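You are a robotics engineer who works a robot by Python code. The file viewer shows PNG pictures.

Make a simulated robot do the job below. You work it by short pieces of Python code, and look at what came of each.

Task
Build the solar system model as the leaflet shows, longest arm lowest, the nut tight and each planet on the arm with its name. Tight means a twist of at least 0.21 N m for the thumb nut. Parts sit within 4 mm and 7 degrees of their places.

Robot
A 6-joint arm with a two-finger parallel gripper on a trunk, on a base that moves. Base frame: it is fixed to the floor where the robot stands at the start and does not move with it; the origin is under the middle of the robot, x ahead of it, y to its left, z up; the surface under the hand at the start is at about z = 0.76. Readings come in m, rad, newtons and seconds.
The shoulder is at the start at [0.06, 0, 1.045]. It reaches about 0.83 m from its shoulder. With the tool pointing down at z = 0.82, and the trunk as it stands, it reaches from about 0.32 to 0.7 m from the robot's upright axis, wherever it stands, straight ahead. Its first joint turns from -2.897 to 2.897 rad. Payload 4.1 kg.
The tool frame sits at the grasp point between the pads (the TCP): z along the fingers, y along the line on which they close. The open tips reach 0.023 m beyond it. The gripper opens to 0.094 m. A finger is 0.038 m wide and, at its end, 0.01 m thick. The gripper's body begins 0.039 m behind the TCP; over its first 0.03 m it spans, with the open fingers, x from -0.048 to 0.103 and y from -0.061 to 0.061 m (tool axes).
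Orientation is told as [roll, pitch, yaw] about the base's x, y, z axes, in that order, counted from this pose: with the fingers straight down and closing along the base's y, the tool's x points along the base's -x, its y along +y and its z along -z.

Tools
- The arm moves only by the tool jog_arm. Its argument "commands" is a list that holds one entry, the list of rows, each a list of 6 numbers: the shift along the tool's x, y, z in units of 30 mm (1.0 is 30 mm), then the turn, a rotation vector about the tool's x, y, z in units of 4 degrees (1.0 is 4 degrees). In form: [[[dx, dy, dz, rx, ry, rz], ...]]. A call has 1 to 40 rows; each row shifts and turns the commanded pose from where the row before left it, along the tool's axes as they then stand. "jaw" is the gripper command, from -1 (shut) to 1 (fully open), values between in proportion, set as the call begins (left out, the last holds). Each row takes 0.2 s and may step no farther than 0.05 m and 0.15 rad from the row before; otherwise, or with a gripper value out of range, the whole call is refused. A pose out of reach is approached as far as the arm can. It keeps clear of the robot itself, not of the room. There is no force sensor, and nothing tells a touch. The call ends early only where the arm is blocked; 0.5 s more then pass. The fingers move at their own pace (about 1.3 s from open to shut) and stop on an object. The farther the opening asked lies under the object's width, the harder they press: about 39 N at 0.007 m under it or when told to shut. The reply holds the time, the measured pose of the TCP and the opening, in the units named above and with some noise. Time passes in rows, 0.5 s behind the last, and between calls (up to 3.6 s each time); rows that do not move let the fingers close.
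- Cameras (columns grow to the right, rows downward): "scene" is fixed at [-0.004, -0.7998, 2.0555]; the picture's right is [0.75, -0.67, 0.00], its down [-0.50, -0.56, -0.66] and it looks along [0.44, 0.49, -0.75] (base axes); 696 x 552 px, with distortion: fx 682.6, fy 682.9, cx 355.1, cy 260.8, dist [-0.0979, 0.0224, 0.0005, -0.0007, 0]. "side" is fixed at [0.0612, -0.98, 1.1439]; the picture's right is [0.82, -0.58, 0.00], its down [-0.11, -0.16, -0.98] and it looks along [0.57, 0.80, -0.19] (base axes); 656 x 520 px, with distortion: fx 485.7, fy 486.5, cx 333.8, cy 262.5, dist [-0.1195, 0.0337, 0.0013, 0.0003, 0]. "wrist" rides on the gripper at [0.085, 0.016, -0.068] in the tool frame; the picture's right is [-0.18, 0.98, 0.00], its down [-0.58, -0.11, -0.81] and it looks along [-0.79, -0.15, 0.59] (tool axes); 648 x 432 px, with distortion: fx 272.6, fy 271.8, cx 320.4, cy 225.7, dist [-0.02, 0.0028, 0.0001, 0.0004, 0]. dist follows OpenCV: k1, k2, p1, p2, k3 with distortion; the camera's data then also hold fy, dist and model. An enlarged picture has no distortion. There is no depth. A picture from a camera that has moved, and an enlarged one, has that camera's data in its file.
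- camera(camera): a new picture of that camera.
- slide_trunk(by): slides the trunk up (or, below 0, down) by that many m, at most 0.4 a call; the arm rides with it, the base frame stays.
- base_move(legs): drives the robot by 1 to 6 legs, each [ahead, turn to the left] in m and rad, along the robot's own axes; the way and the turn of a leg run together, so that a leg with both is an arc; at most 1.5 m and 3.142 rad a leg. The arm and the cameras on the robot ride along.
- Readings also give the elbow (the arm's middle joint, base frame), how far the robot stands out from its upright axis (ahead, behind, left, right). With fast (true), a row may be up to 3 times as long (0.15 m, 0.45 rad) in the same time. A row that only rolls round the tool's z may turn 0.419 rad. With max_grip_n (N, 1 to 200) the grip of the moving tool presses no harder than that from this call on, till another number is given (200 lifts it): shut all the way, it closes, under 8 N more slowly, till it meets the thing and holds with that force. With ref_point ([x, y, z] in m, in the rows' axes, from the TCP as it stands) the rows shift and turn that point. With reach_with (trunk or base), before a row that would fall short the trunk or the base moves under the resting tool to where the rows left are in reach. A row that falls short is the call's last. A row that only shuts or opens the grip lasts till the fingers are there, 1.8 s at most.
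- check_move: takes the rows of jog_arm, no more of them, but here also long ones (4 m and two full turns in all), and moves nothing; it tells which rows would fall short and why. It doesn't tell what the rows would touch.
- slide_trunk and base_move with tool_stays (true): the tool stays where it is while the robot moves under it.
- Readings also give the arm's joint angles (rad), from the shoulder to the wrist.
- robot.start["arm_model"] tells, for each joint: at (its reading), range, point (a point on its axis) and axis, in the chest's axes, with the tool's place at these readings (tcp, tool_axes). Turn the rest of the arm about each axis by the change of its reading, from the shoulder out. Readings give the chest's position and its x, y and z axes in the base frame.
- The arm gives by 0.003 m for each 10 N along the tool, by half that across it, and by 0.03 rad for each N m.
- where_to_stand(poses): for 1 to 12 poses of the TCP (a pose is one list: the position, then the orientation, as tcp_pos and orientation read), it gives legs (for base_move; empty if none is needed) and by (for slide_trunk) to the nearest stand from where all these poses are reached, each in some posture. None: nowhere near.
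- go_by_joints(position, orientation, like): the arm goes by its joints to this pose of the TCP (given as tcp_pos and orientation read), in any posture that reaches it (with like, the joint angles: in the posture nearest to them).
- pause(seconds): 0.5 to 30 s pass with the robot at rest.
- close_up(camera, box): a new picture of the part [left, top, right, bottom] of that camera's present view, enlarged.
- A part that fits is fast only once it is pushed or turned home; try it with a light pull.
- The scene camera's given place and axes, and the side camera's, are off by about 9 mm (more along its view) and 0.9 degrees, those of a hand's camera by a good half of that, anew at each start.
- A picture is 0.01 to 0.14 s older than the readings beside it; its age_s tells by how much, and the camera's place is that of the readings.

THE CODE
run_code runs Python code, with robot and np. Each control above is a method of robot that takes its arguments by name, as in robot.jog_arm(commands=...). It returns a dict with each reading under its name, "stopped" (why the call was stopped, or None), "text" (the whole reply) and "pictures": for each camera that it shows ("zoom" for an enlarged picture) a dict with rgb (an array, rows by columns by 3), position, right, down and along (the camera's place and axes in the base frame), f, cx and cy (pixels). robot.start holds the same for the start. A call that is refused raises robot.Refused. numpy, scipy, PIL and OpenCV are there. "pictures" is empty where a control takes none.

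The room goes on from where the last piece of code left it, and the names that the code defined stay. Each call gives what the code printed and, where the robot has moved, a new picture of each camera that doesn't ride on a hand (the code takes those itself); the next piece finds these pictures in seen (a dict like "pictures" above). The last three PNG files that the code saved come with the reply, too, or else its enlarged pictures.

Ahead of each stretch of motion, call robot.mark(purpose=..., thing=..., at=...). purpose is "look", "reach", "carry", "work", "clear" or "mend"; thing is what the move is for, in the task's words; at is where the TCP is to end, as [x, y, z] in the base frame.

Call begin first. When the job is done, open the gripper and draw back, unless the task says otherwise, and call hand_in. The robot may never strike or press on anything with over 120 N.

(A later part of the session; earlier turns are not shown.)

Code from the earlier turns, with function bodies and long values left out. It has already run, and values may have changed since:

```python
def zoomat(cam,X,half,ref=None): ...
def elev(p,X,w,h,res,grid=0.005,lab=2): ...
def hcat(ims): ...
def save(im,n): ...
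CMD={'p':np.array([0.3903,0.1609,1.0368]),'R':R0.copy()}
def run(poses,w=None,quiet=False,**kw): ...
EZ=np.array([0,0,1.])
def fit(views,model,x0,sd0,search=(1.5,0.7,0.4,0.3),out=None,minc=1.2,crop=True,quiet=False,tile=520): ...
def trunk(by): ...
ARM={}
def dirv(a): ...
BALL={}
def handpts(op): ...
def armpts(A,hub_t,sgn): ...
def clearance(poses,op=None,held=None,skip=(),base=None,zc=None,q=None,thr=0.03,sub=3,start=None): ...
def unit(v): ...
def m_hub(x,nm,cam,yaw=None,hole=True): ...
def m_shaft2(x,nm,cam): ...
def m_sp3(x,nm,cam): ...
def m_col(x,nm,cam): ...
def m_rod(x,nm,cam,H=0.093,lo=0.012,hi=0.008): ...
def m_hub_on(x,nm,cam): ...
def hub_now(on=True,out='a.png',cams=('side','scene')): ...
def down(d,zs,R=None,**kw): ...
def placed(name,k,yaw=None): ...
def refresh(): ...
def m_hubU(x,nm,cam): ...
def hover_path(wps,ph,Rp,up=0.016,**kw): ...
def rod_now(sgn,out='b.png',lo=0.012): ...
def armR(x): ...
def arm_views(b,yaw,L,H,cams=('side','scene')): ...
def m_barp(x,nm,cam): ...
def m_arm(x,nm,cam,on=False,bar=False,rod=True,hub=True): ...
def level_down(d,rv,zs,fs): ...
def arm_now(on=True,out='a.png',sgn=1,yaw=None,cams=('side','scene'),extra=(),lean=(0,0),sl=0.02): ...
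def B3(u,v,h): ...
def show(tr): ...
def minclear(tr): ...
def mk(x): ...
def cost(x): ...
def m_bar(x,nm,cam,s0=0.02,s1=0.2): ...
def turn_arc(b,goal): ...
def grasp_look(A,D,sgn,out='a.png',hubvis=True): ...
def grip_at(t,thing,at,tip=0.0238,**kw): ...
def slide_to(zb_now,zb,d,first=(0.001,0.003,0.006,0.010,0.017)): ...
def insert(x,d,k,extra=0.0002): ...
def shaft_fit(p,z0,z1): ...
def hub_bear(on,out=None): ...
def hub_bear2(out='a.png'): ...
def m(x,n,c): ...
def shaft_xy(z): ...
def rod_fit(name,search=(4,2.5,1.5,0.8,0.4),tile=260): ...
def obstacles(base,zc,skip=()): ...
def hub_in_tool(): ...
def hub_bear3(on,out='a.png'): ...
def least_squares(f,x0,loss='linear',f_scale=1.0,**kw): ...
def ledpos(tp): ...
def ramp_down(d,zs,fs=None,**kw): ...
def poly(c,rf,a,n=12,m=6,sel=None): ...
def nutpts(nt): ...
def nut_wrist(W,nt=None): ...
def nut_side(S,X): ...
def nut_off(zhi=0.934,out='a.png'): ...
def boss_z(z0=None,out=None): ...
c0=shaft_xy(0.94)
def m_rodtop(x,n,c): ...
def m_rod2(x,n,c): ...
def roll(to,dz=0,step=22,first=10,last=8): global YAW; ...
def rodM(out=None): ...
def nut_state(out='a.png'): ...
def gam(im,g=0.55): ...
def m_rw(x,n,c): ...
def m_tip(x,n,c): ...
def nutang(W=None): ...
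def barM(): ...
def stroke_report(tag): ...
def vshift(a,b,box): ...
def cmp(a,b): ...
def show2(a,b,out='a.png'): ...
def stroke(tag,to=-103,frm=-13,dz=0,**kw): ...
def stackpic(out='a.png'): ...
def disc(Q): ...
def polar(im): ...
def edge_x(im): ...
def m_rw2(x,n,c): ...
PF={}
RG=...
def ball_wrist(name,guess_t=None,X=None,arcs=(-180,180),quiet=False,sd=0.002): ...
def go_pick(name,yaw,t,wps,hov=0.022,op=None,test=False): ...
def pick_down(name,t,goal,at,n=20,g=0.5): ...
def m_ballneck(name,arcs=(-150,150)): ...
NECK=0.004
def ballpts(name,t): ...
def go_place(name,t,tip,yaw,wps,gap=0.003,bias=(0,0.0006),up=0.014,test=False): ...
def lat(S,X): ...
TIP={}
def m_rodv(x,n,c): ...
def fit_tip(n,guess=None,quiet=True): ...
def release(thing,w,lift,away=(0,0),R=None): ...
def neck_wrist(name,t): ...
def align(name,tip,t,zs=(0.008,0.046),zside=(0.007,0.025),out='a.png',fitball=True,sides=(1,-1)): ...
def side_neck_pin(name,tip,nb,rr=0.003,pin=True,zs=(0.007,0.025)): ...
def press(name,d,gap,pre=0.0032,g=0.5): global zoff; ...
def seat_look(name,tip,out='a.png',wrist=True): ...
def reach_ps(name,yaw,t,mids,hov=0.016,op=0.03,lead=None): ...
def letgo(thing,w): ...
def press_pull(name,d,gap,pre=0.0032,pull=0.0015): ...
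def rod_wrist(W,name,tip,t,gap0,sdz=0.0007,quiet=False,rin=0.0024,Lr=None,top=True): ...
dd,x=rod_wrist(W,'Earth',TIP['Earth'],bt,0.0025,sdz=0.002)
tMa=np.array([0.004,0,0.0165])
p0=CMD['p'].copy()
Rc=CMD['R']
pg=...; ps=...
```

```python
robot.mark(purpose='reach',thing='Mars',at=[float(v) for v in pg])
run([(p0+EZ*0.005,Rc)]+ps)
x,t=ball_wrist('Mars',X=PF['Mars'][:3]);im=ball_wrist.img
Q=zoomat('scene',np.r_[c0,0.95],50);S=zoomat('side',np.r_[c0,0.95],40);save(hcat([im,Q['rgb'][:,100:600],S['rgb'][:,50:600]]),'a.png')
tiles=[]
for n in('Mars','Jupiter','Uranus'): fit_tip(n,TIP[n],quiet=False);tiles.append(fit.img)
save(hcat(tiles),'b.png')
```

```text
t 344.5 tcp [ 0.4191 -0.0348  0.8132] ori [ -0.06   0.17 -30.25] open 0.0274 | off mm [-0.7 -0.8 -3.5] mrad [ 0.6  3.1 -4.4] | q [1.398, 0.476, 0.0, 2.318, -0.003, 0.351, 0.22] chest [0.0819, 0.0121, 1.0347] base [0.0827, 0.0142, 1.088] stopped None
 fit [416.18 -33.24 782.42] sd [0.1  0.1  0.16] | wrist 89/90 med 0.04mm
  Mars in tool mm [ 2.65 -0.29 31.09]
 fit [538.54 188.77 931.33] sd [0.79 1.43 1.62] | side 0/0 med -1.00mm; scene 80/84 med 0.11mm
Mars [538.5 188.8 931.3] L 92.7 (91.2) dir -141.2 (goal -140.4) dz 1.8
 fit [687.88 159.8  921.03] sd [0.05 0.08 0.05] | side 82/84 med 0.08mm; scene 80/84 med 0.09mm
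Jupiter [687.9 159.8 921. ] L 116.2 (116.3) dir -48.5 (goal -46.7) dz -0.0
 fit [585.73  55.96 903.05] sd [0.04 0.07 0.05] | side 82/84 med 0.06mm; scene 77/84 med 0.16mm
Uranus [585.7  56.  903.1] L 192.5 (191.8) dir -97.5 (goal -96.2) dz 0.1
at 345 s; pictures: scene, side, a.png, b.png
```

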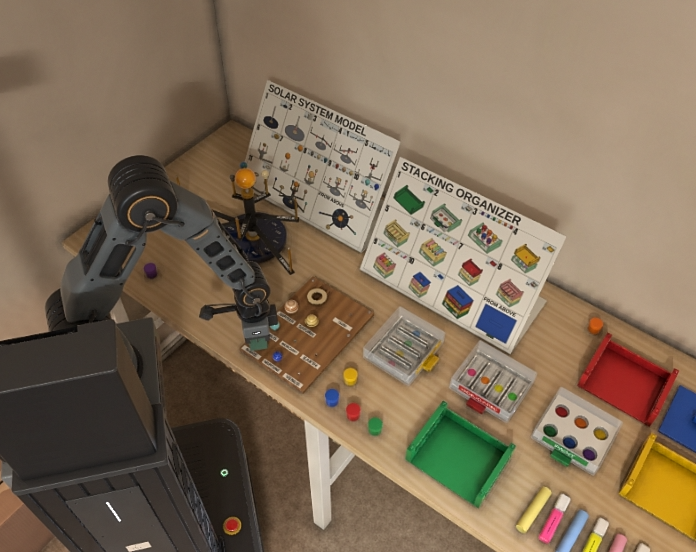

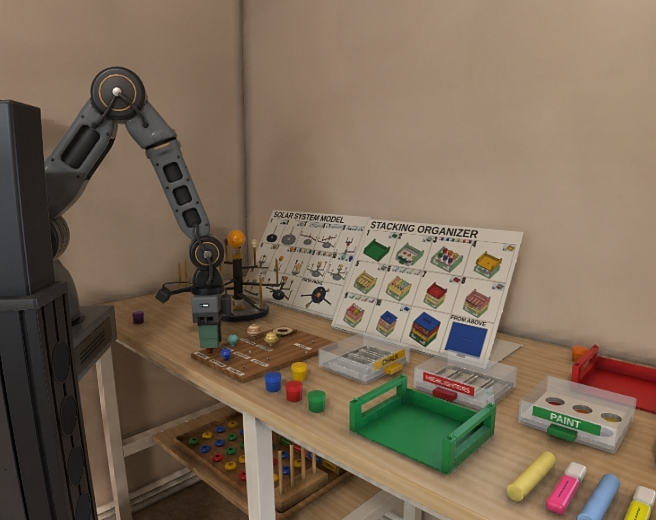

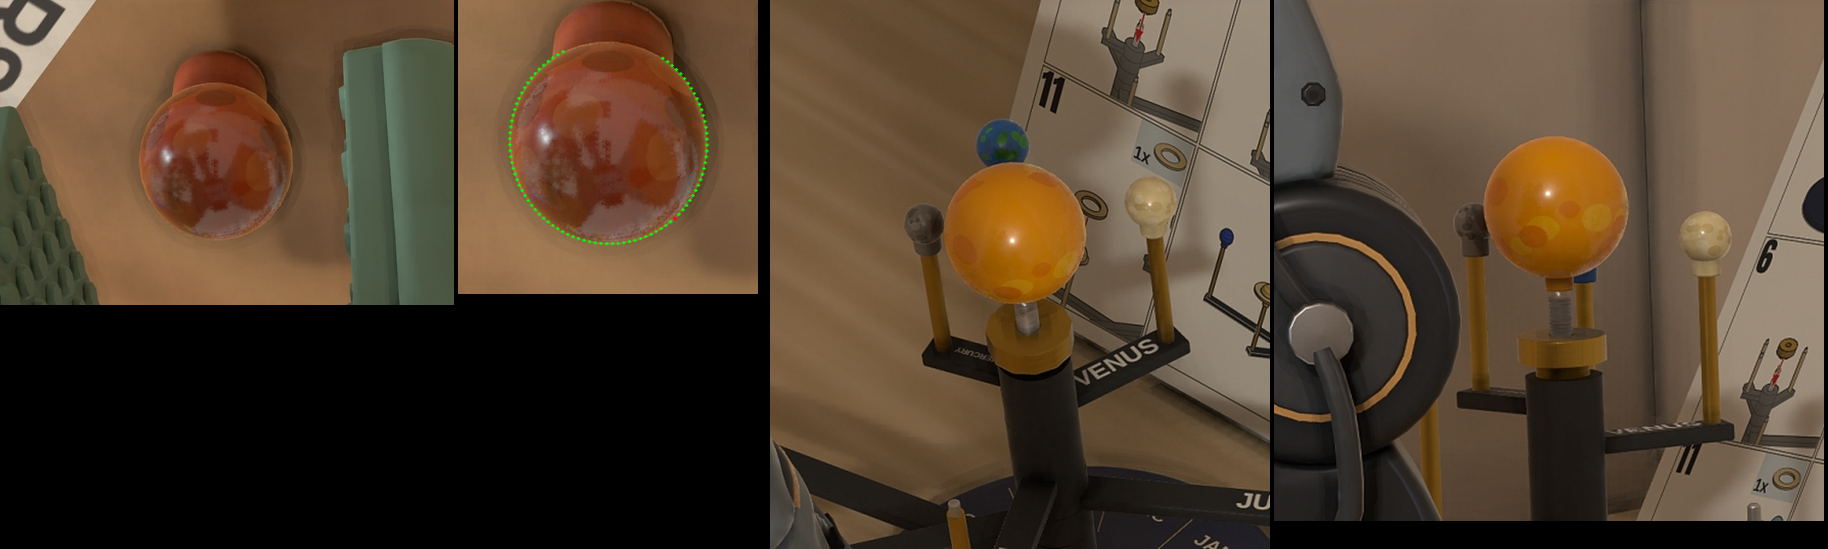

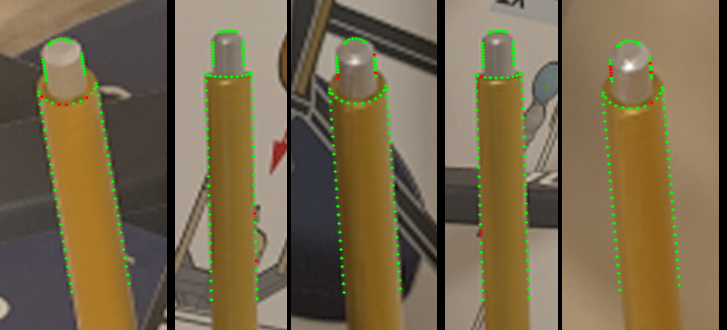

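```python
bt=pick_down('Mars',t,(0.003,0,0.0162),list(TIP['Mars']+[0,0,0.023]),n=18)
x=neck_wrist('Mars',bt);save(hcat([ball_wrist.img,fit.img]),'a.png')
p0=CMD['p'].copy();Rc=CMD['R']
ps=go_place('Mars',bt*[1,0,1],TIP['Mars'],-30,lambda ph,Rp:[(p0+EZ*0.055,Rc),(np.r_[p0[:2]+0.65*(ph-p0)[:2],0.985],Rp),(np.r_[ph[:2],0.992],Rp)],up=0.012,test=True)
```

```text
t 346.9 tcp [ 0.4196 -0.0343  0.7985] ori [ -0.06   0.17 -30.25] open 0.0132 | off mm [-0.2 -0.1 -3.3] mrad [ 0.6  3.1 -4.4] | q [1.4, 0.527, 0.0, 2.307, -0.003, 0.311, 0.218] chest [0.0818, 0.0121, 1.0347] base [0.0827, 0.0142, 1.088] stopped None
 fit [415.61 -32.08 783.03] sd [0.3  0.39 0.47] | wrist 32/33 med 0.01mm
  Mars in tool mm [ 3.94  0.19 15.73]
  lean of the axis in tool mrad [-7.  6.]
15 rows [0.5429 0.1892 0.9616]
IK err 0.0000 qmin [0.81 0.2  0.   1.77 0.   0.35 0.21] qmax [1.4  0.48 0.   2.32 0.   1.   0.8 ]
  near: held-Mars arm 5.1@14, fingers-Mars arm 9.7@14, held-table 18.6@0, fingers-Uranus 20.9@0, fingers-Neptune 22.3@0, fingers-table 22.8@0, body-Sun 23.1@14
[ 0.42  -0.034  0.813][ 0.42  -0.034  0.835][ 0.424 -0.026  0.863][0.44  0.002 0.888][0.455 0.03  0.914][0.471 0.059 0.939][0.487 0.087 0.964][0.503 0.117 0.984][0.523 0.153 0.989][0.537 0.179 0.99 ][0.543 0.189 0.983][0.543 0.189 0.974][0.543 0.189 0.968][0.543 0.189 0.963][0.543 0.189 0.962]
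at 347 s; pictures: scene, side, a.png
```

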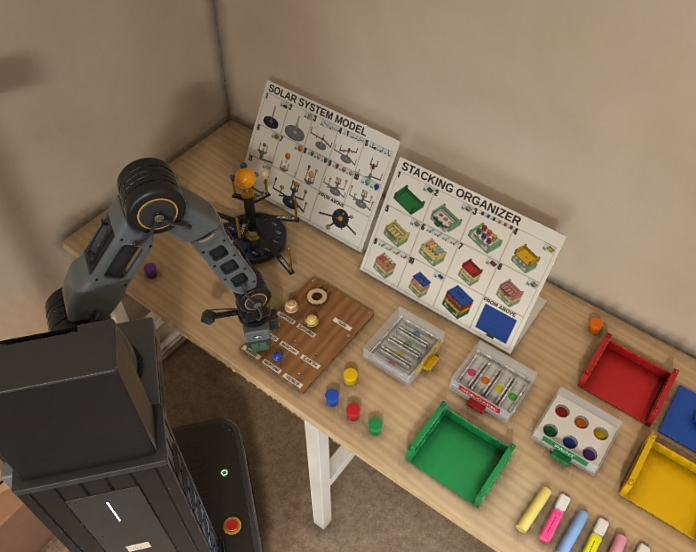

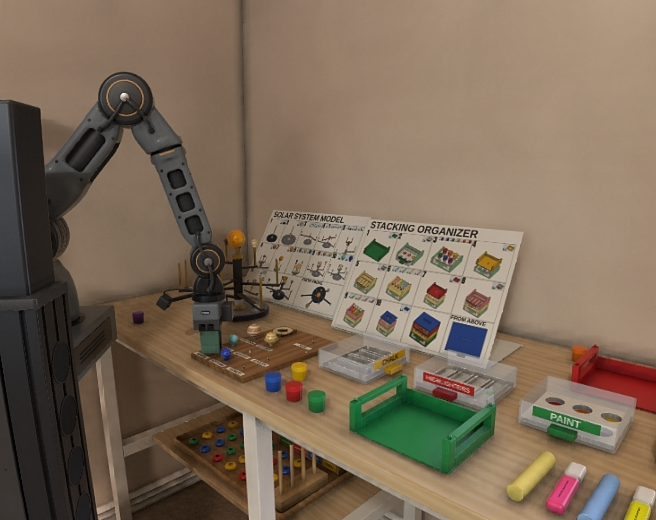

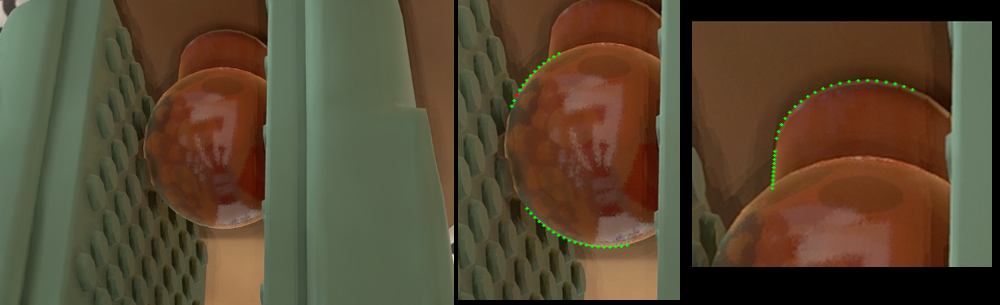

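```python
run([(p0+EZ*0.004,Rc)]+ps)
d,gap,_=align('Mars',TIP['Mars'],bt)
```

```text
t 350.4 tcp [0.5421 0.1881 0.9597] ori [ -0.06   0.17 -30.25] open 0.0132 | off mm [-0.8 -1.1 -1.9] mrad [ 0.6  3.1 -4.4] | q [0.812, 0.405, 0.0, 1.798, 0.0, 0.939, 0.805] chest [0.0819, 0.0121, 1.0347] base [0.0827, 0.0143, 1.088] stopped None
 fit [539.44 188.75 942.42] sd [0.39 0.53 0.63] | wrist 26/26 med 0.04mm
  Mars in tool mm [ 2.37 -0.4  17.38]
 fit [1.18 2.95] sd [0.01 0.01] | wrist 88/88 med 0.01mm
   side radii 4.61 2.81
   wrist across [0.71 0.7 ] 0.12 mm; own fit [ -0.8    0.99 -12.89]
   side across [-0.93  0.37] -0.07 mm; own fit [ 0.06 -0.03 -2.2 ]
to axis mm [0.1  0.07] neck above pin top 2.20 pin top 929.41 neck 931.61
at 350 s; pictures: scene, side, a.png
```

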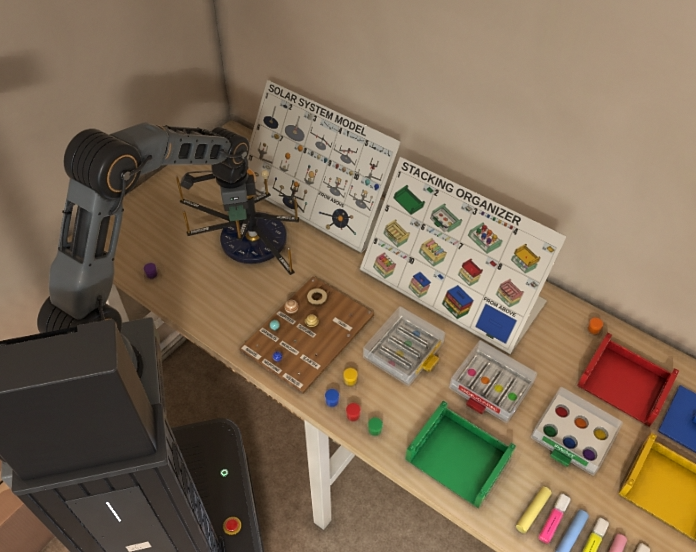

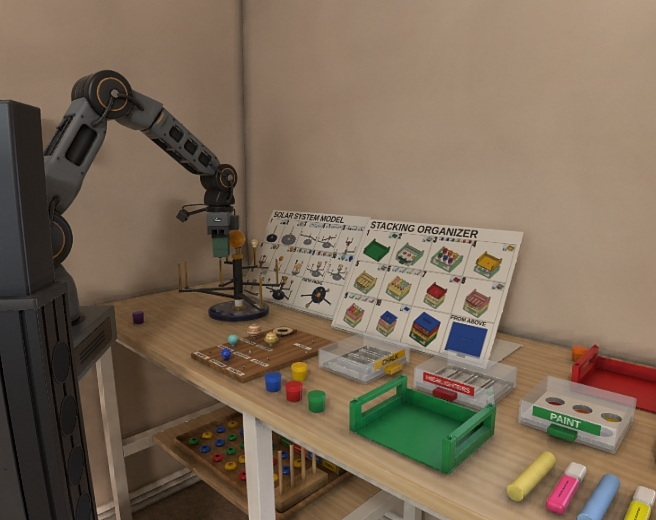

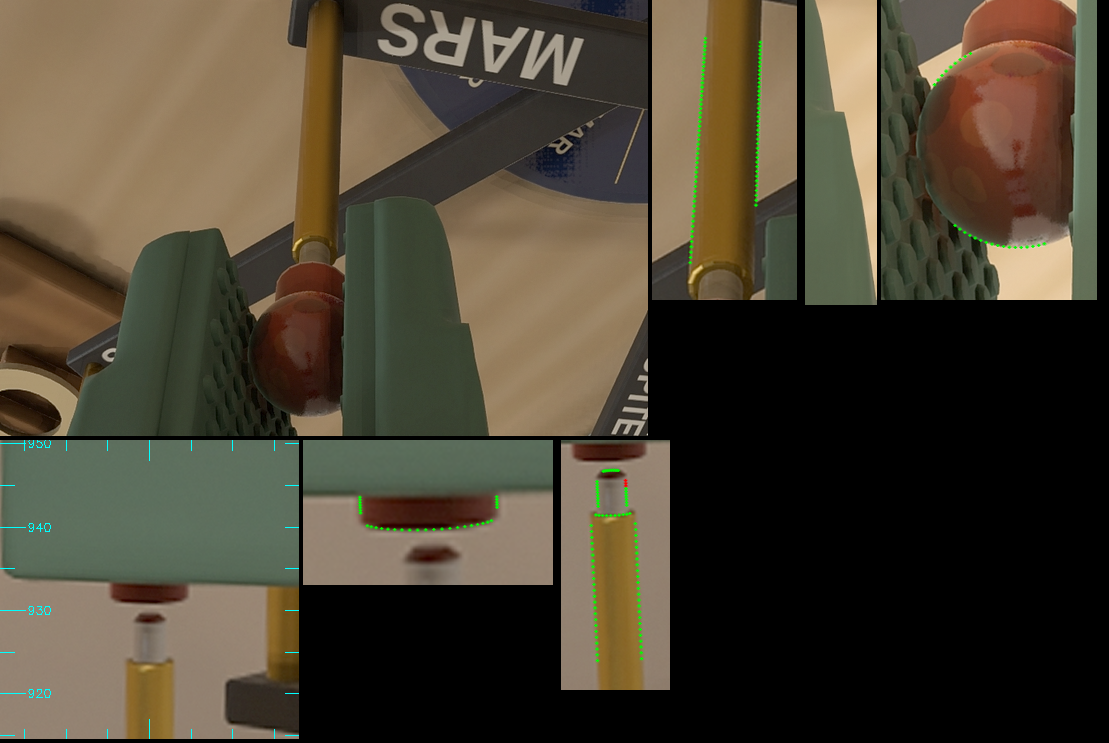

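```python
ok=press_pull('Mars',d,gap,pre=0.0034)
tJ=np.array([0.002,0,0.013])
p0=CMD['p'].copy();Rc=CMD['R']
ps,pg=reach_ps('Jupiter',-30,tJ,lambda ph,Rp:[(p0+EZ*0.028,Rc),(np.array([0.53,0.11,0.975]),Rc),(np.r_[ph[:2]+[-0.004,0.012],0.92],Rp)],op=0.041,hov=0.018)
```

```text
t 351.9 tcp [0.5418 0.1883 0.9513] ori [ -0.06   0.06 -30.25] open 0.0132 | off mm [-1.1 -0.9  0.6] mrad [-0.4  1.4 -4.4] | q [0.81, 0.421, 0.0, 1.805, -0.002, 0.92, 0.808] chest [0.0814, 0.0117, 1.0349] base [0.0827, 0.0142, 1.086] stopped None
   side radii 4.6 2.83
  neck z 923.51, shoulder 923.91, if free 920.71, across -0.02
t 352.7 tcp [0.5427 0.1885 0.953 ] ori [ -0.17   0.17 -30.25] open 0.0132 | off mm [-0.2 -0.7 -2. ] mrad [-1.1  4.1 -4.4] | q [0.81, 0.419, 0.0, 1.801, -0.002, 0.925, 0.808] chest [0.0818, 0.012, 1.0346] base [0.0827, 0.0142, 1.088] stopped None
   side radii 4.6 2.83
  neck z 924.38, shoulder 923.91, if free 925.01, across -0.02
13 rows
IK err 0.0000 qmin [0.81 0.31 0.   1.79 0.   0.54 0.35] qmax [1.26 0.69 0.   1.93 0.   0.98 0.8 ]
  near: fingers-Jupiter 4.6@13, fingers-Saturn 7.8@13, fingers-Mars 12.4@0, fingers-Mars arm 17.9@0, fingers-Uranus 18.3@13, body-Sun 21.3@0, fingers-table 23.2@13, fingers-Uranus arm 24.2@5, fingers-Sun 27.5@0, body-Uranus arm 29.7@8
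[0.543 0.189 0.967][0.541 0.18  0.98 ][0.536 0.147 0.979][0.531 0.104 0.971][0.531 0.065 0.952][0.531 0.025 0.932][ 0.533 -0.002  0.902][ 0.535 -0.008  0.869][ 0.536 -0.009  0.848][ 0.536 -0.009  0.838][ 0.536 -0.009  0.831][ 0.536 -0.009  0.826][ 0.536 -0.009  0.824]
at 353 s; pictures: scene, side, a.png
```

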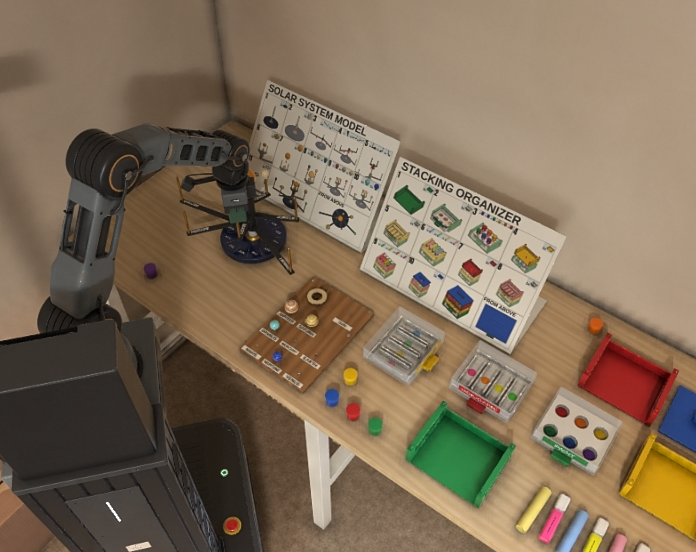

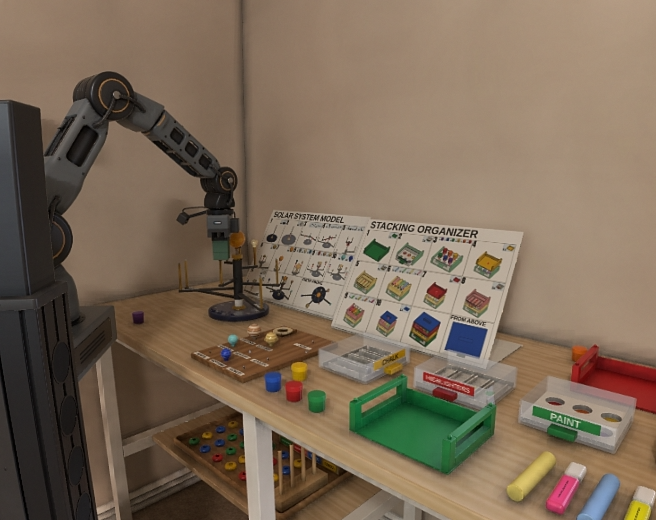

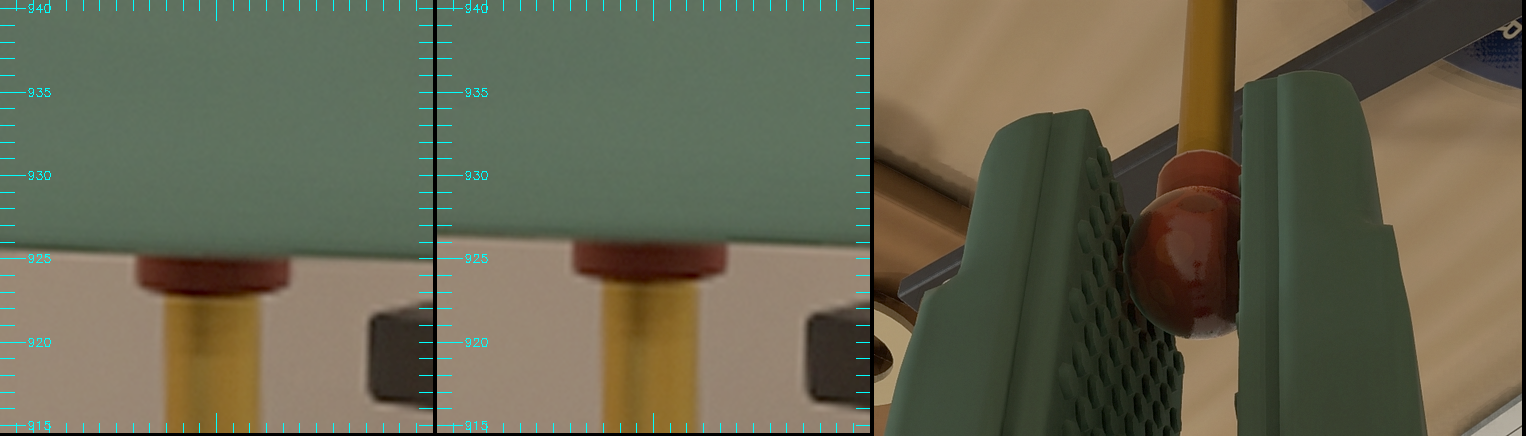

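```python
def rest_look(name):
    tip=TIP[name];S,A2,B2=side_neck_pin(name,tip,np.r_[tip[:2],align.top-0.0055],0.00295,False,(0.008,0.025))
    print('  at rest: neck z %.2f, shoulder was %.2f, across %.2f'%(A2[2]*1000,(align.top-0.0055)*1000,(A2-B2)@lat(S,tip)*1000));return gam(elev(S,tip,0.036,0.036,0.00008,grid=0.001,lab=5),0.7),A2[2]-(align.top-0.0055)
letgo('Mars',0.041);e,dz=rest_look('Mars')
if abs(dz)<0.0004:
    robot.mark(purpose='reach',thing='Jupiter',at=[float(v) for v in pg])
    run([(p0+EZ*0.005,Rc)]+ps)
    x,t=ball_wrist('Jupiter',X=PF['Jupiter'][:3]);e=hcat([e,ball_wrist.img])
save(e,'a.png')
```

```text
side radii 4.67 2.83
  at rest: neck z 924.06, shoulder was 923.91, across 2.31
t 356.7 tcp [ 0.5334 -0.0103  0.8224] ori [  0.06   0.06 -30.19] open 0.0412 | off mm [-2.1 -1.2 -1.4] mrad [ 1.4  0.4 -3.4] | q [1.265, 0.646, 0.0, 1.923, 0.009, 0.572, 0.344] chest [0.0819, 0.0121, 1.0347] base [0.0827, 0.0142, 1.088] stopped None
 fit [533.53  -8.31 791.29] sd [0.05 0.05 0.07] | wrist 90/90 med 0.02mm
  Jupiter in tool mm [ 0.38  0.56 30.3 ]
at 357 s; pictures: scene, side, a.png
```

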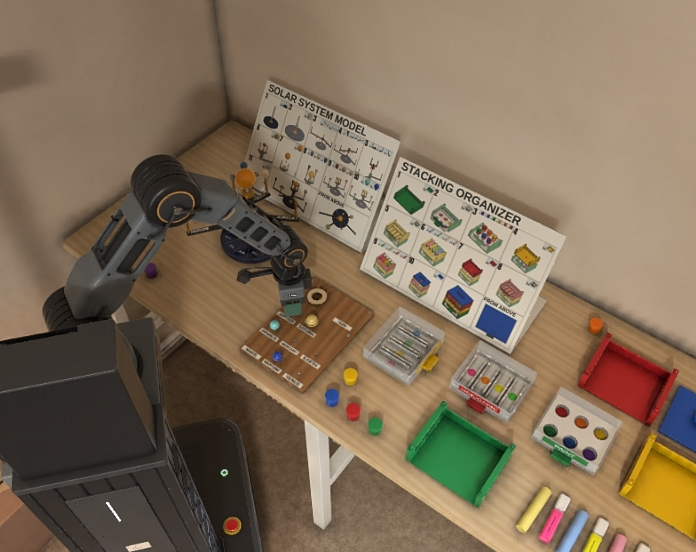

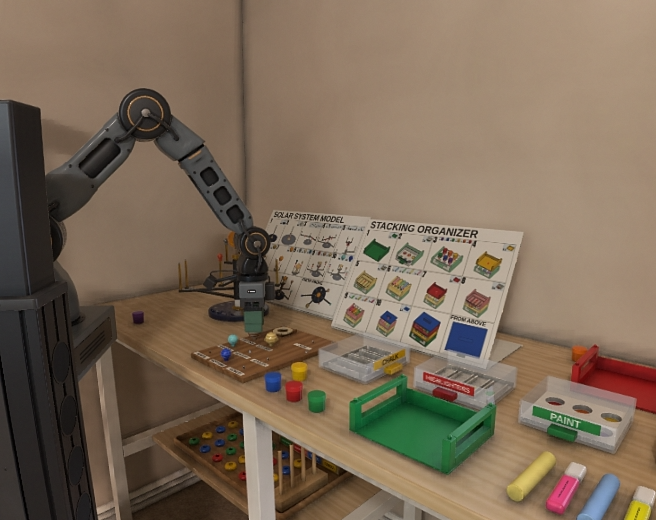

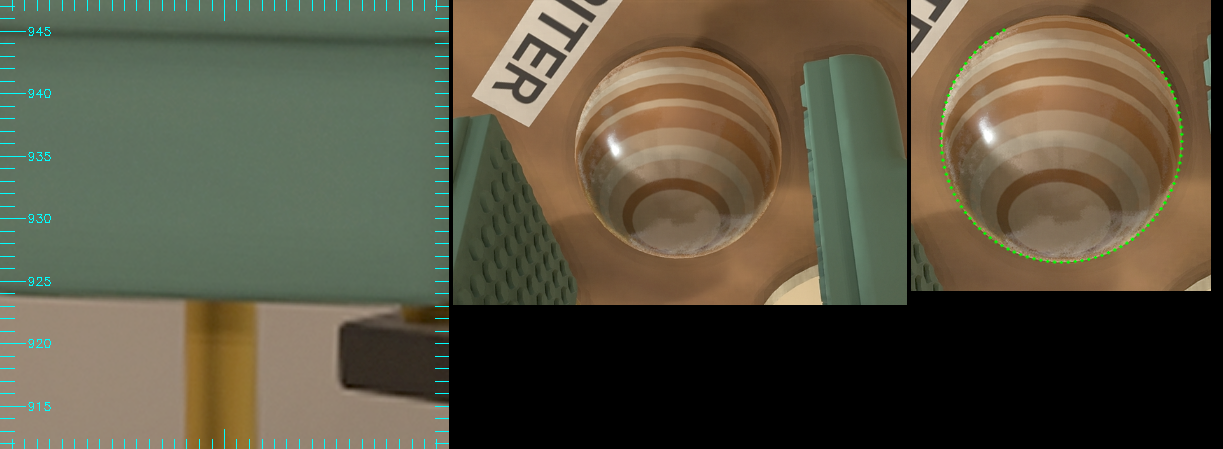

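```python
e,dz=rest_look('Mars')
bt=pick_down('Jupiter',t,(0.0006,0,0.013),list(TIP['Jupiter']+[0,0,0.028]),n=18)
S=zoomat('side',PF['Jupiter'][:3],28)
x=fit([S],m_ballneck('Jupiter'),[*PF['Jupiter'][:3],0,0],[.001,.001,.001,.05,.05],search=(1.5,1,0.6,0.3),minc=0.7,tile=300)
save(hcat([e,ball_wrist.img,fit.img]),'a.png')
TIP['Jupiter']=np.array([0.68787,0.15985,0.92105])
p0=CMD['p'].copy();Rc=CMD['R']
ps=go_place('Jupiter',bt*[1,0,1],TIP['Jupiter'],-30,lambda ph,Rp:[(p0+EZ*0.09,Rc),(np.r_[p0[:2]+0.2*(ph-p0)[:2],0.97],Rp),(np.r_[p0[:2]+0.6*(ph-p0)[:2],0.985],Rp),(np.r_[ph[:2],0.988],Rp)],up=0.012,test=True)
```

```text
side radii 4.55 2.73
  at rest: neck z 924.18, shoulder was 923.91, across 0.01
t 359.0 tcp [ 0.5341 -0.0093  0.8039] ori [  0.06   0.17 -30.19] open 0.0298 | off mm [-1.6 -0.3 -2.6] mrad [ 2.4  2.1 -3.4] | q [1.264, 0.691, 0.0, 1.911, 0.009, 0.539, 0.344] chest [0.0819, 0.0121, 1.0347] base [0.0827, 0.0142, 1.088] stopped None
 fit [533.52  -8.71 790.75] sd [0.06 0.08 0.08] | wrist 55/55 med 0.02mm
  Jupiter in tool mm [ 1.26  0.03 13.  ]
 fit [534.18  -8.21 791.24  12.8    3.9 ] sd [ 0.59  0.88  0.35 34.64 36.44] | side 14/14 med 0.05mm
15 rows [0.689  0.1598 0.9589]
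IK err 0.0000 qmin [0.93 0.43 0.   1.04 0.   0.57 0.35] qmax [1.26 0.84 0.   1.92 0.   1.28 0.69]
  near: held-Jupiter arm 6.1@14, fingers-Saturn 11.6@0, held-table 17.5@0, fingers-Jupiter arm 19.6@14, fingers-Uranus 20.8@0, camera-Sun 25.8@14, fingers-table 27.6@0, held-Saturn 28.7@0, body-Uranus arm 29.9@0
[ 0.536 -0.009  0.818][ 0.536 -0.009  0.84 ][ 0.536 -0.009  0.873][ 0.542 -0.002  0.912][0.557 0.014 0.947][0.576 0.036 0.972][0.604 0.066 0.979][0.632 0.097 0.985][0.659 0.127 0.987][0.68  0.15  0.987][0.689 0.16  0.98 ][0.689 0.16  0.971][0.689 0.16  0.965][0.689 0.16  0.961][0.689 0.16  0.959]
at 359 s; pictures: scene, side, a.png
```

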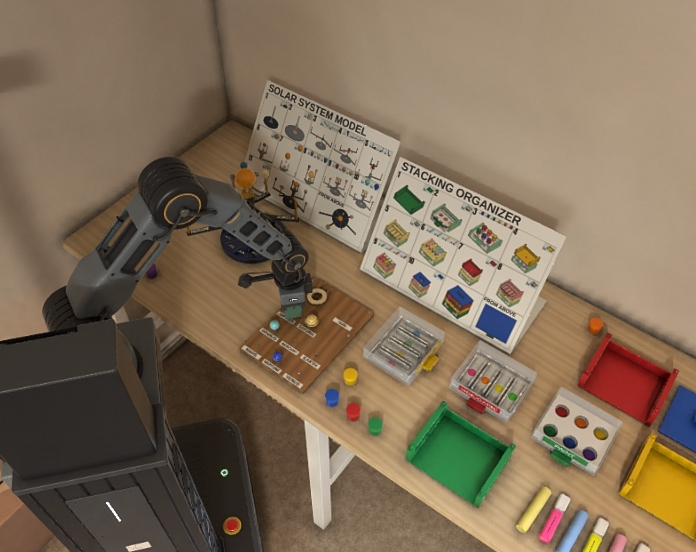

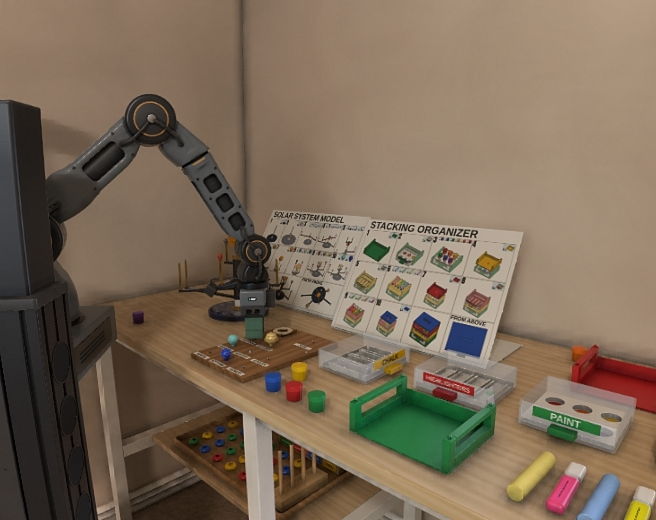

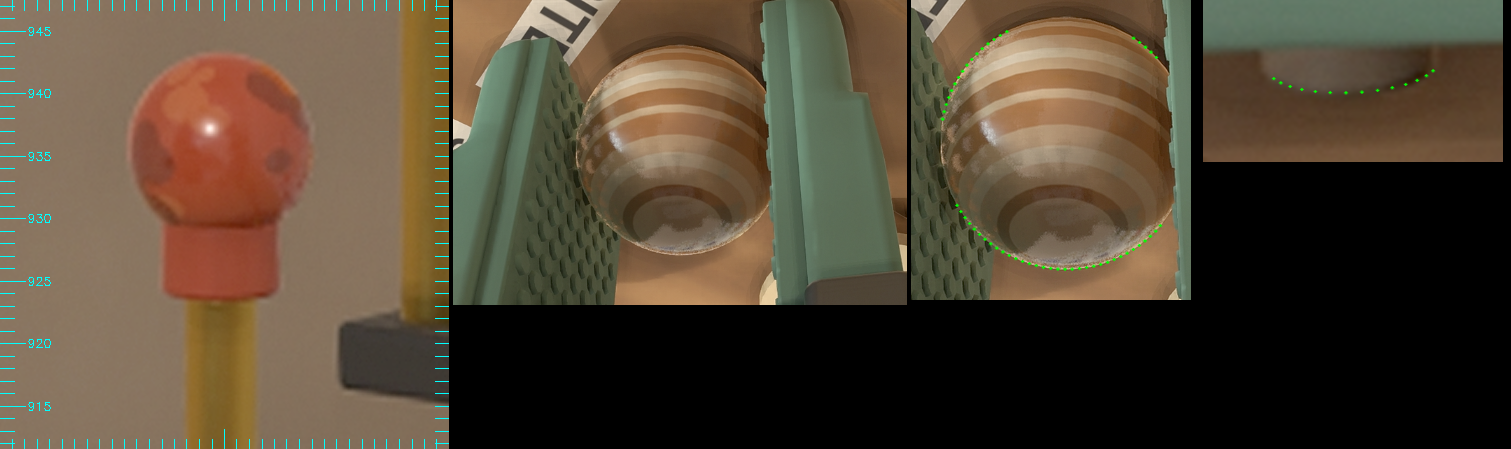

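```python
run([(p0+EZ*0.004,Rc)]+ps)
d,gap,_=align('Jupiter',TIP['Jupiter'],bt,zs=(0.014,0.05))
clearance([(CMD['p']-EZ*0.013,CMD['R'])])
```

```text
t 362.5 tcp [0.6896 0.1589 0.9578] ori [  0.06   0.17 -30.19] open 0.0298 | off mm [ 0.6 -0.9 -1.1] mrad [ 2.4  2.1 -3.4] | q [0.929, 0.838, 0.0, 1.084, 0.005, 1.218, 0.686] chest [0.082, 0.0121, 1.0347] base [0.0827, 0.0143, 1.088] stopped None
 fit [687.83 159.73 943.6 ] sd [0.09 0.1  0.11] | wrist 52/54 med 0.04mm
  Jupiter in tool mm [ 0.9 -0.1 13.4]
 fit [0.04 2.85] sd [0.01 0.01] | wrist 100/100 med 0.03mm
   side radii 4.61 2.92
   wrist across [0.71 0.71] 0.08 mm; own fit [  0.01   0.1  -22.55]
   side across [-0.88  0.48] -0.87 mm; own fit [ 0.77 -0.42 -2.59]
to axis mm [ 0.68 -0.57] neck above pin top 2.59 pin top 920.86 neck 923.45
IK err 0.0000 qmin [0.93 0.86 0.   1.09 0.   1.2  0.69] qmax [0.93 0.86 0.   1.09 0.   1.2  0.69]
  near: fingers-Jupiter arm 11.8@0, camera-Sun 12.8@0
at 363 s; pictures: scene, side, a.png
```

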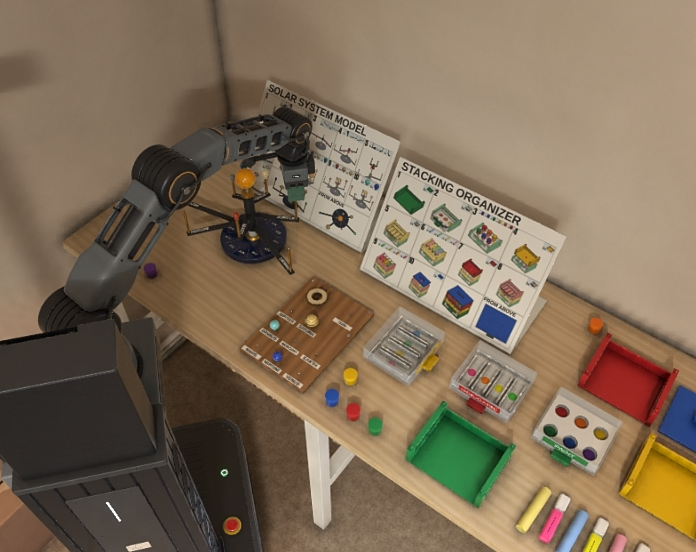

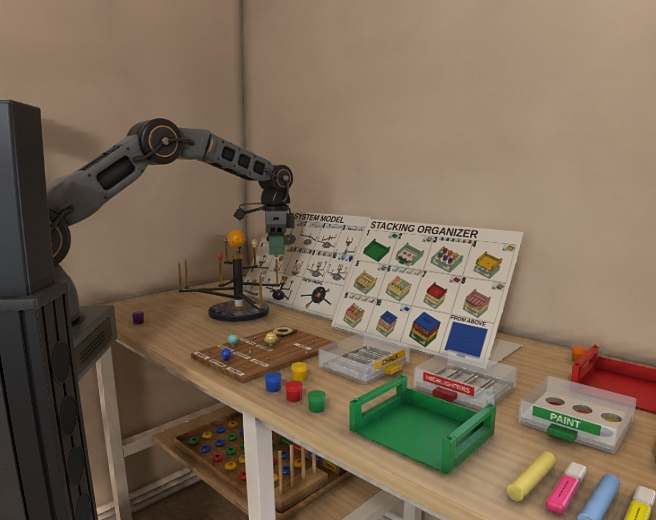

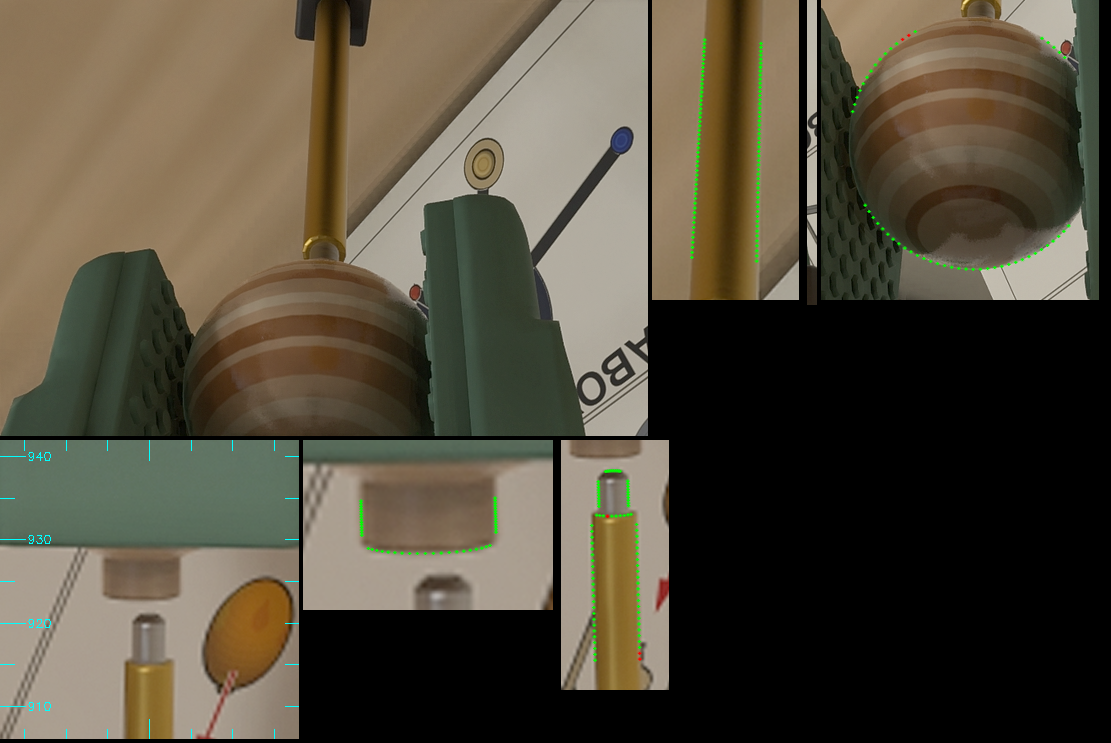

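```python
def trim(name,d,gap,g=0.6,**kw):
    T=max(gap-0.001,0.0006);ramp_down(d*g,[T*0.3,T*0.65,T],fs=[0.5,1,1]);return align(name,TIP[name],bt,out='b.png',**kw)
d,gap,_=trim('Jupiter',d,gap,zs=(0.014,0.05))
if np.linalg.norm(d)<0.0006: ok=press_pull('Jupiter',d,gap,pre=0.0038,pull=0.002)
```

```text
t 363.3 tcp [0.6891 0.158  0.9561] ori [  0.06   0.17 -30.19] open 0.0298 | off mm [-0.3 -1.5 -1.2] mrad [ 2.4  2.1 -3.4] | q [0.929, 0.841, 0.0, 1.082, 0.005, 1.216, 0.686] chest [0.0819, 0.0121, 1.0347] base [0.0827, 0.0143, 1.088] stopped None
 fit [687.66 158.58 942.07] sd [0.08 0.09 0.1 ] | wrist 52/55 med 0.05mm
  Jupiter in tool mm [ 0.93 -0.09 13.37]
 fit [1.13 2.84] sd [0.01 0.01] | wrist 100/100 med 0.03mm
   side radii 4.66 2.92
   wrist across [0.7  0.71] -0.09 mm; own fit [ -0.58   0.46 -21.02]
   side across [-0.88  0.48] -0.37 mm; own fit [ 0.33 -0.18 -1.73]
to axis mm [ 0.23 -0.35] neck above pin top 1.73 pin top 920.84 neck 922.57
t 364.7 tcp [0.6892 0.1574 0.9481] ori [  0.06   0.06 -30.19] open 0.0298 | off mm [-0.3 -1.9  1.7] mrad [ 1.4  0.4 -3.4] | q [0.929, 0.852, 0.0, 1.087, 0.003, 1.201, 0.686] chest [0.0815, 0.012, 1.0349] base [0.0827, 0.0142, 1.088] stopped None
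   side radii 5.4 2.88
  neck z 915.39, shoulder 915.34, if free 911.74, across 0.70
t 365.5 tcp [0.6891 0.1577 0.9485] ori [  0.06   0.   -30.25] open 0.0298 | off mm [-0.4 -1.6 -3.6] mrad [ 0.9 -0.5 -4.4] | q [0.929, 0.85, 0.0, 1.087, 0.002, 1.203, 0.686] chest [0.0819, 0.0122, 1.0346] base [0.0827, 0.0143, 1.088] stopped None
   side radii 5.46 2.89
  neck z 915.75, shoulder 915.34, if free 917.39, across 0.86
at 366 s; pictures: scene, side, b.png, a.png
```

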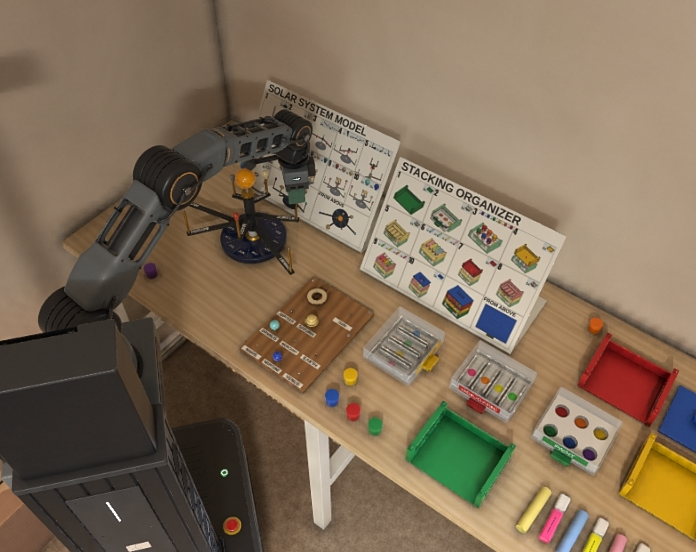

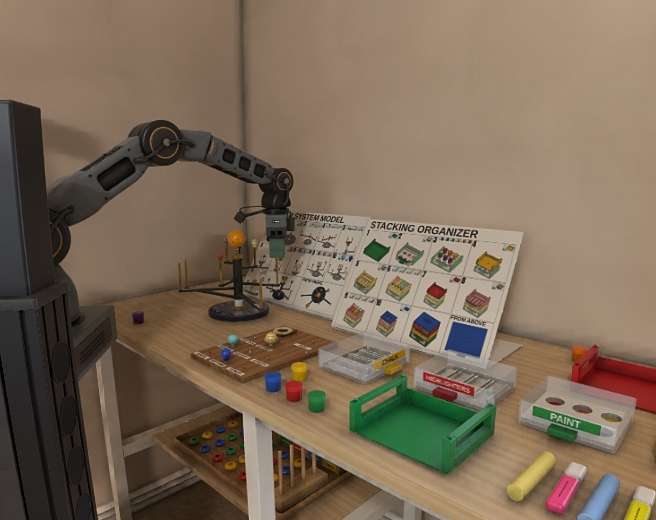

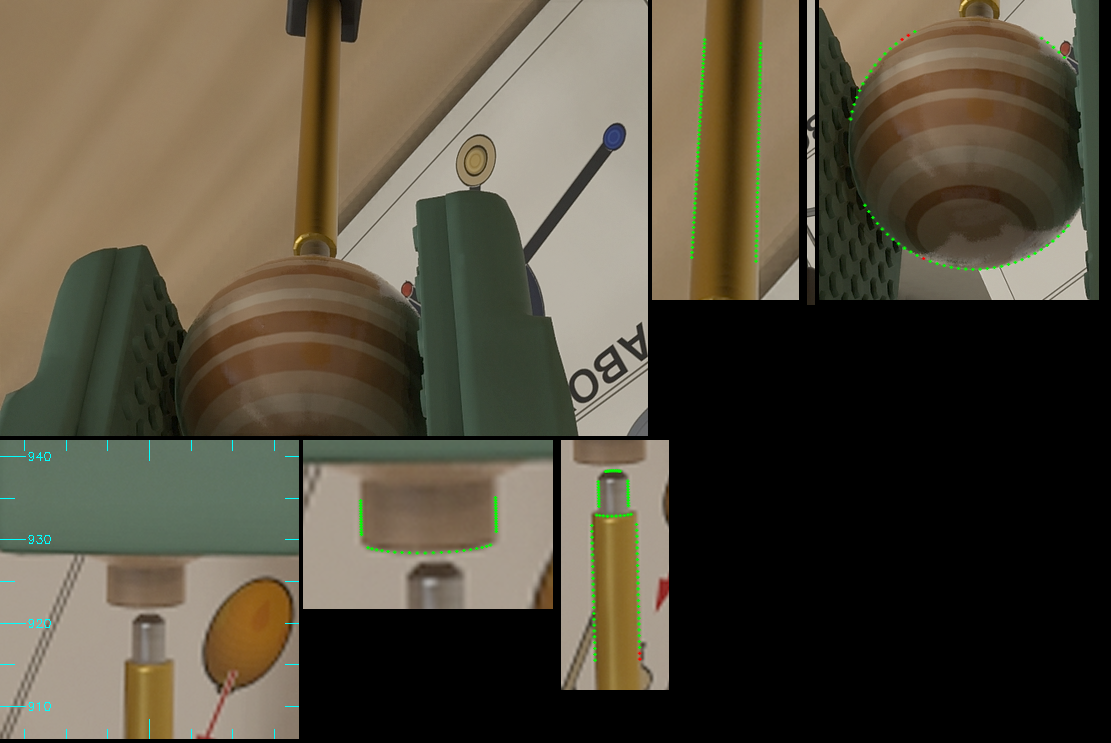

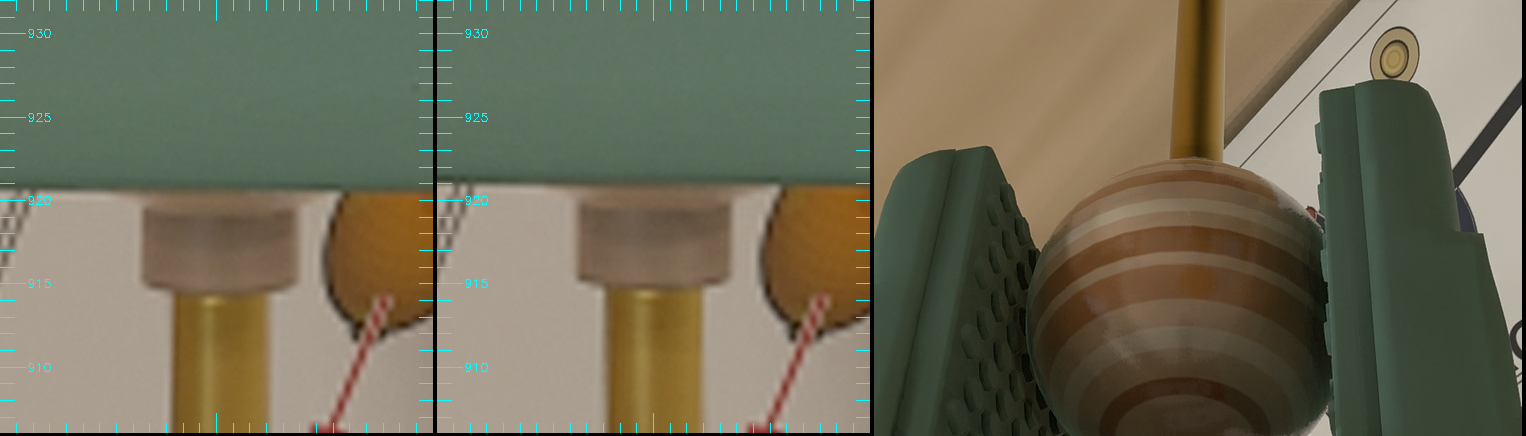

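```python
tiles=[]
TIP['Saturn']=fit_tip('Saturn',np.r_[c0+0.1556*dirv(np.radians(155.3))[:2],0.9115],quiet=False);tiles.append(fit.img)
x=fit_tip('Neptune',TIP['Neptune'],quiet=False);tiles.append(fit.img)
save(hcat(tiles),'a.png')
BALL['ring']=(RG[:3]-EZ*0.021,0.023)
tS=np.array([0.002,0,0.0135])
p0=CMD['p'].copy();Rc=CMD['R']
ps,pg=reach_ps('Saturn',-30,tS,lambda ph,Rp:[(p0+EZ*0.032,Rc),(np.array([0.61,0.03,0.975]),Rc),(np.r_[ph[:2]+[0.012,0.018],0.905],Rp)],op=0.041,hov=0.018)
```

```text
fit [468.44 309.55 911.57] sd [0.04 0.1  0.05] | side 84/84 med 0.14mm; scene 74/84 med 0.06mm
Saturn [468.4 309.5 911.6] L 155.6 (155.6) dir 156.2 (goal 156.7) dz 0.1
 fit [529.18 442.42 894.29] sd [0.07 0.17 0.06] | side 84/84 med 0.15mm; scene 13/84 med 0.09mm
Neptune [529.2 442.4 894.3] L 212.0 (214.0) dir 112.6 (goal 113.6) dz 0.5
15 rows
IK err 0.0000 qmin [0.93 0.52 0.   1.06 0.   0.59 0.23] qmax [1.38 0.84 0.   1.81 0.   1.26 0.68]
  near: fingers-Jupiter 4.2@0, fingers-Saturn 4.5@15, fingers-table 20.6@15, fingers-Jupiter arm 21.5@0, fingers-ring 22.2@15, camera-Sun 22.8@0, fingers-Uranus arm 29.8@6
[0.689 0.159 0.963][0.686 0.154 0.979][0.671 0.13  0.982][0.65  0.094 0.98 ][0.628 0.059 0.977][0.607 0.025 0.969][ 0.589 -0.004  0.946][ 0.571 -0.032  0.921][ 0.555 -0.057  0.892][ 0.548 -0.067  0.864][ 0.548 -0.068  0.844][ 0.548 -0.068  0.835][ 0.548 -0.068  0.828][ 0.548 -0.068  0.823][ 0.548 -0.068  0.821]
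at 366 s; pictures: a.png
```

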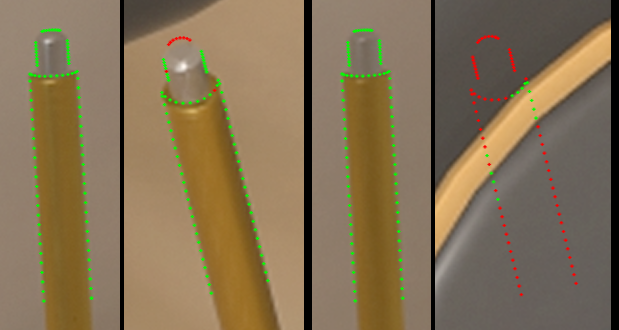

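```python
ARM['Saturn']['yaw']=np.radians(156.2)
ps,pg=reach_ps('Saturn',-30,tS,lambda ph,Rp:[(p0+EZ*0.042,Rc),(np.array([0.61,0.03,0.975]),Rc),(np.r_[ph[:2]+[0.012,0.018],0.905],Rp)],op=0.041,hov=0.018)
letgo('Jupiter',0.041)
robot.mark(purpose='reach',thing='Saturn',at=[float(v) for v in pg])
run([(p0+EZ*0.005,Rc)]+ps)
x,t=ball_wrist('Saturn',X=PF['Saturn'][:3]);save(hcat([ball_wrist.img,gam(ball_wrist.W['rgb'],0.75)]),'a.png')
```

```text
15 rows
IK err 0.0000 qmin [0.93 0.52 0.   1.04 0.   0.59 0.23] qmax [1.38 0.84 0.   1.81 0.   1.28 0.68]
  near: fingers-Jupiter 4.2@0, fingers-Saturn 4.5@15, fingers-table 20.6@15, fingers-Jupiter arm 21.5@0, fingers-ring 22.2@15, camera-Sun 22.9@0, fingers-Uranus arm 29.8@6
[0.689 0.159 0.964][0.688 0.157 0.984][0.676 0.137 0.991][0.653 0.101 0.985][0.631 0.064 0.98 ][0.609 0.029 0.972][ 0.591 -0.001  0.948][ 0.572 -0.03   0.923][ 0.556 -0.056  0.894][ 0.548 -0.067  0.865][ 0.548 -0.068  0.845][ 0.548 -0.068  0.835][ 0.548 -0.068  0.828][ 0.548 -0.068  0.823][ 0.548 -0.068  0.821]t 370.0 tcp [ 0.5465 -0.068   0.8202] ori [  0.06   0.   -30.25] open 0.041 | off mm [-1.1  0.  -1. ] mrad [ 0.9 -0.5 -4.4] | q [1.384, 0.705, 0.0, 1.81, 0.003, 0.627, 0.229] chest [0.0819, 0.012, 1.0347] base [0.0827, 0.0142, 1.088] stopped None
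 fit [544.41 -66.03 789.24] sd [0.06 0.07 0.12] | wrist 90/90 med 0.10mm
  Saturn in tool mm [ 2.77 -0.4  30.63]
at 370 s; pictures: scene, side, a.png
```

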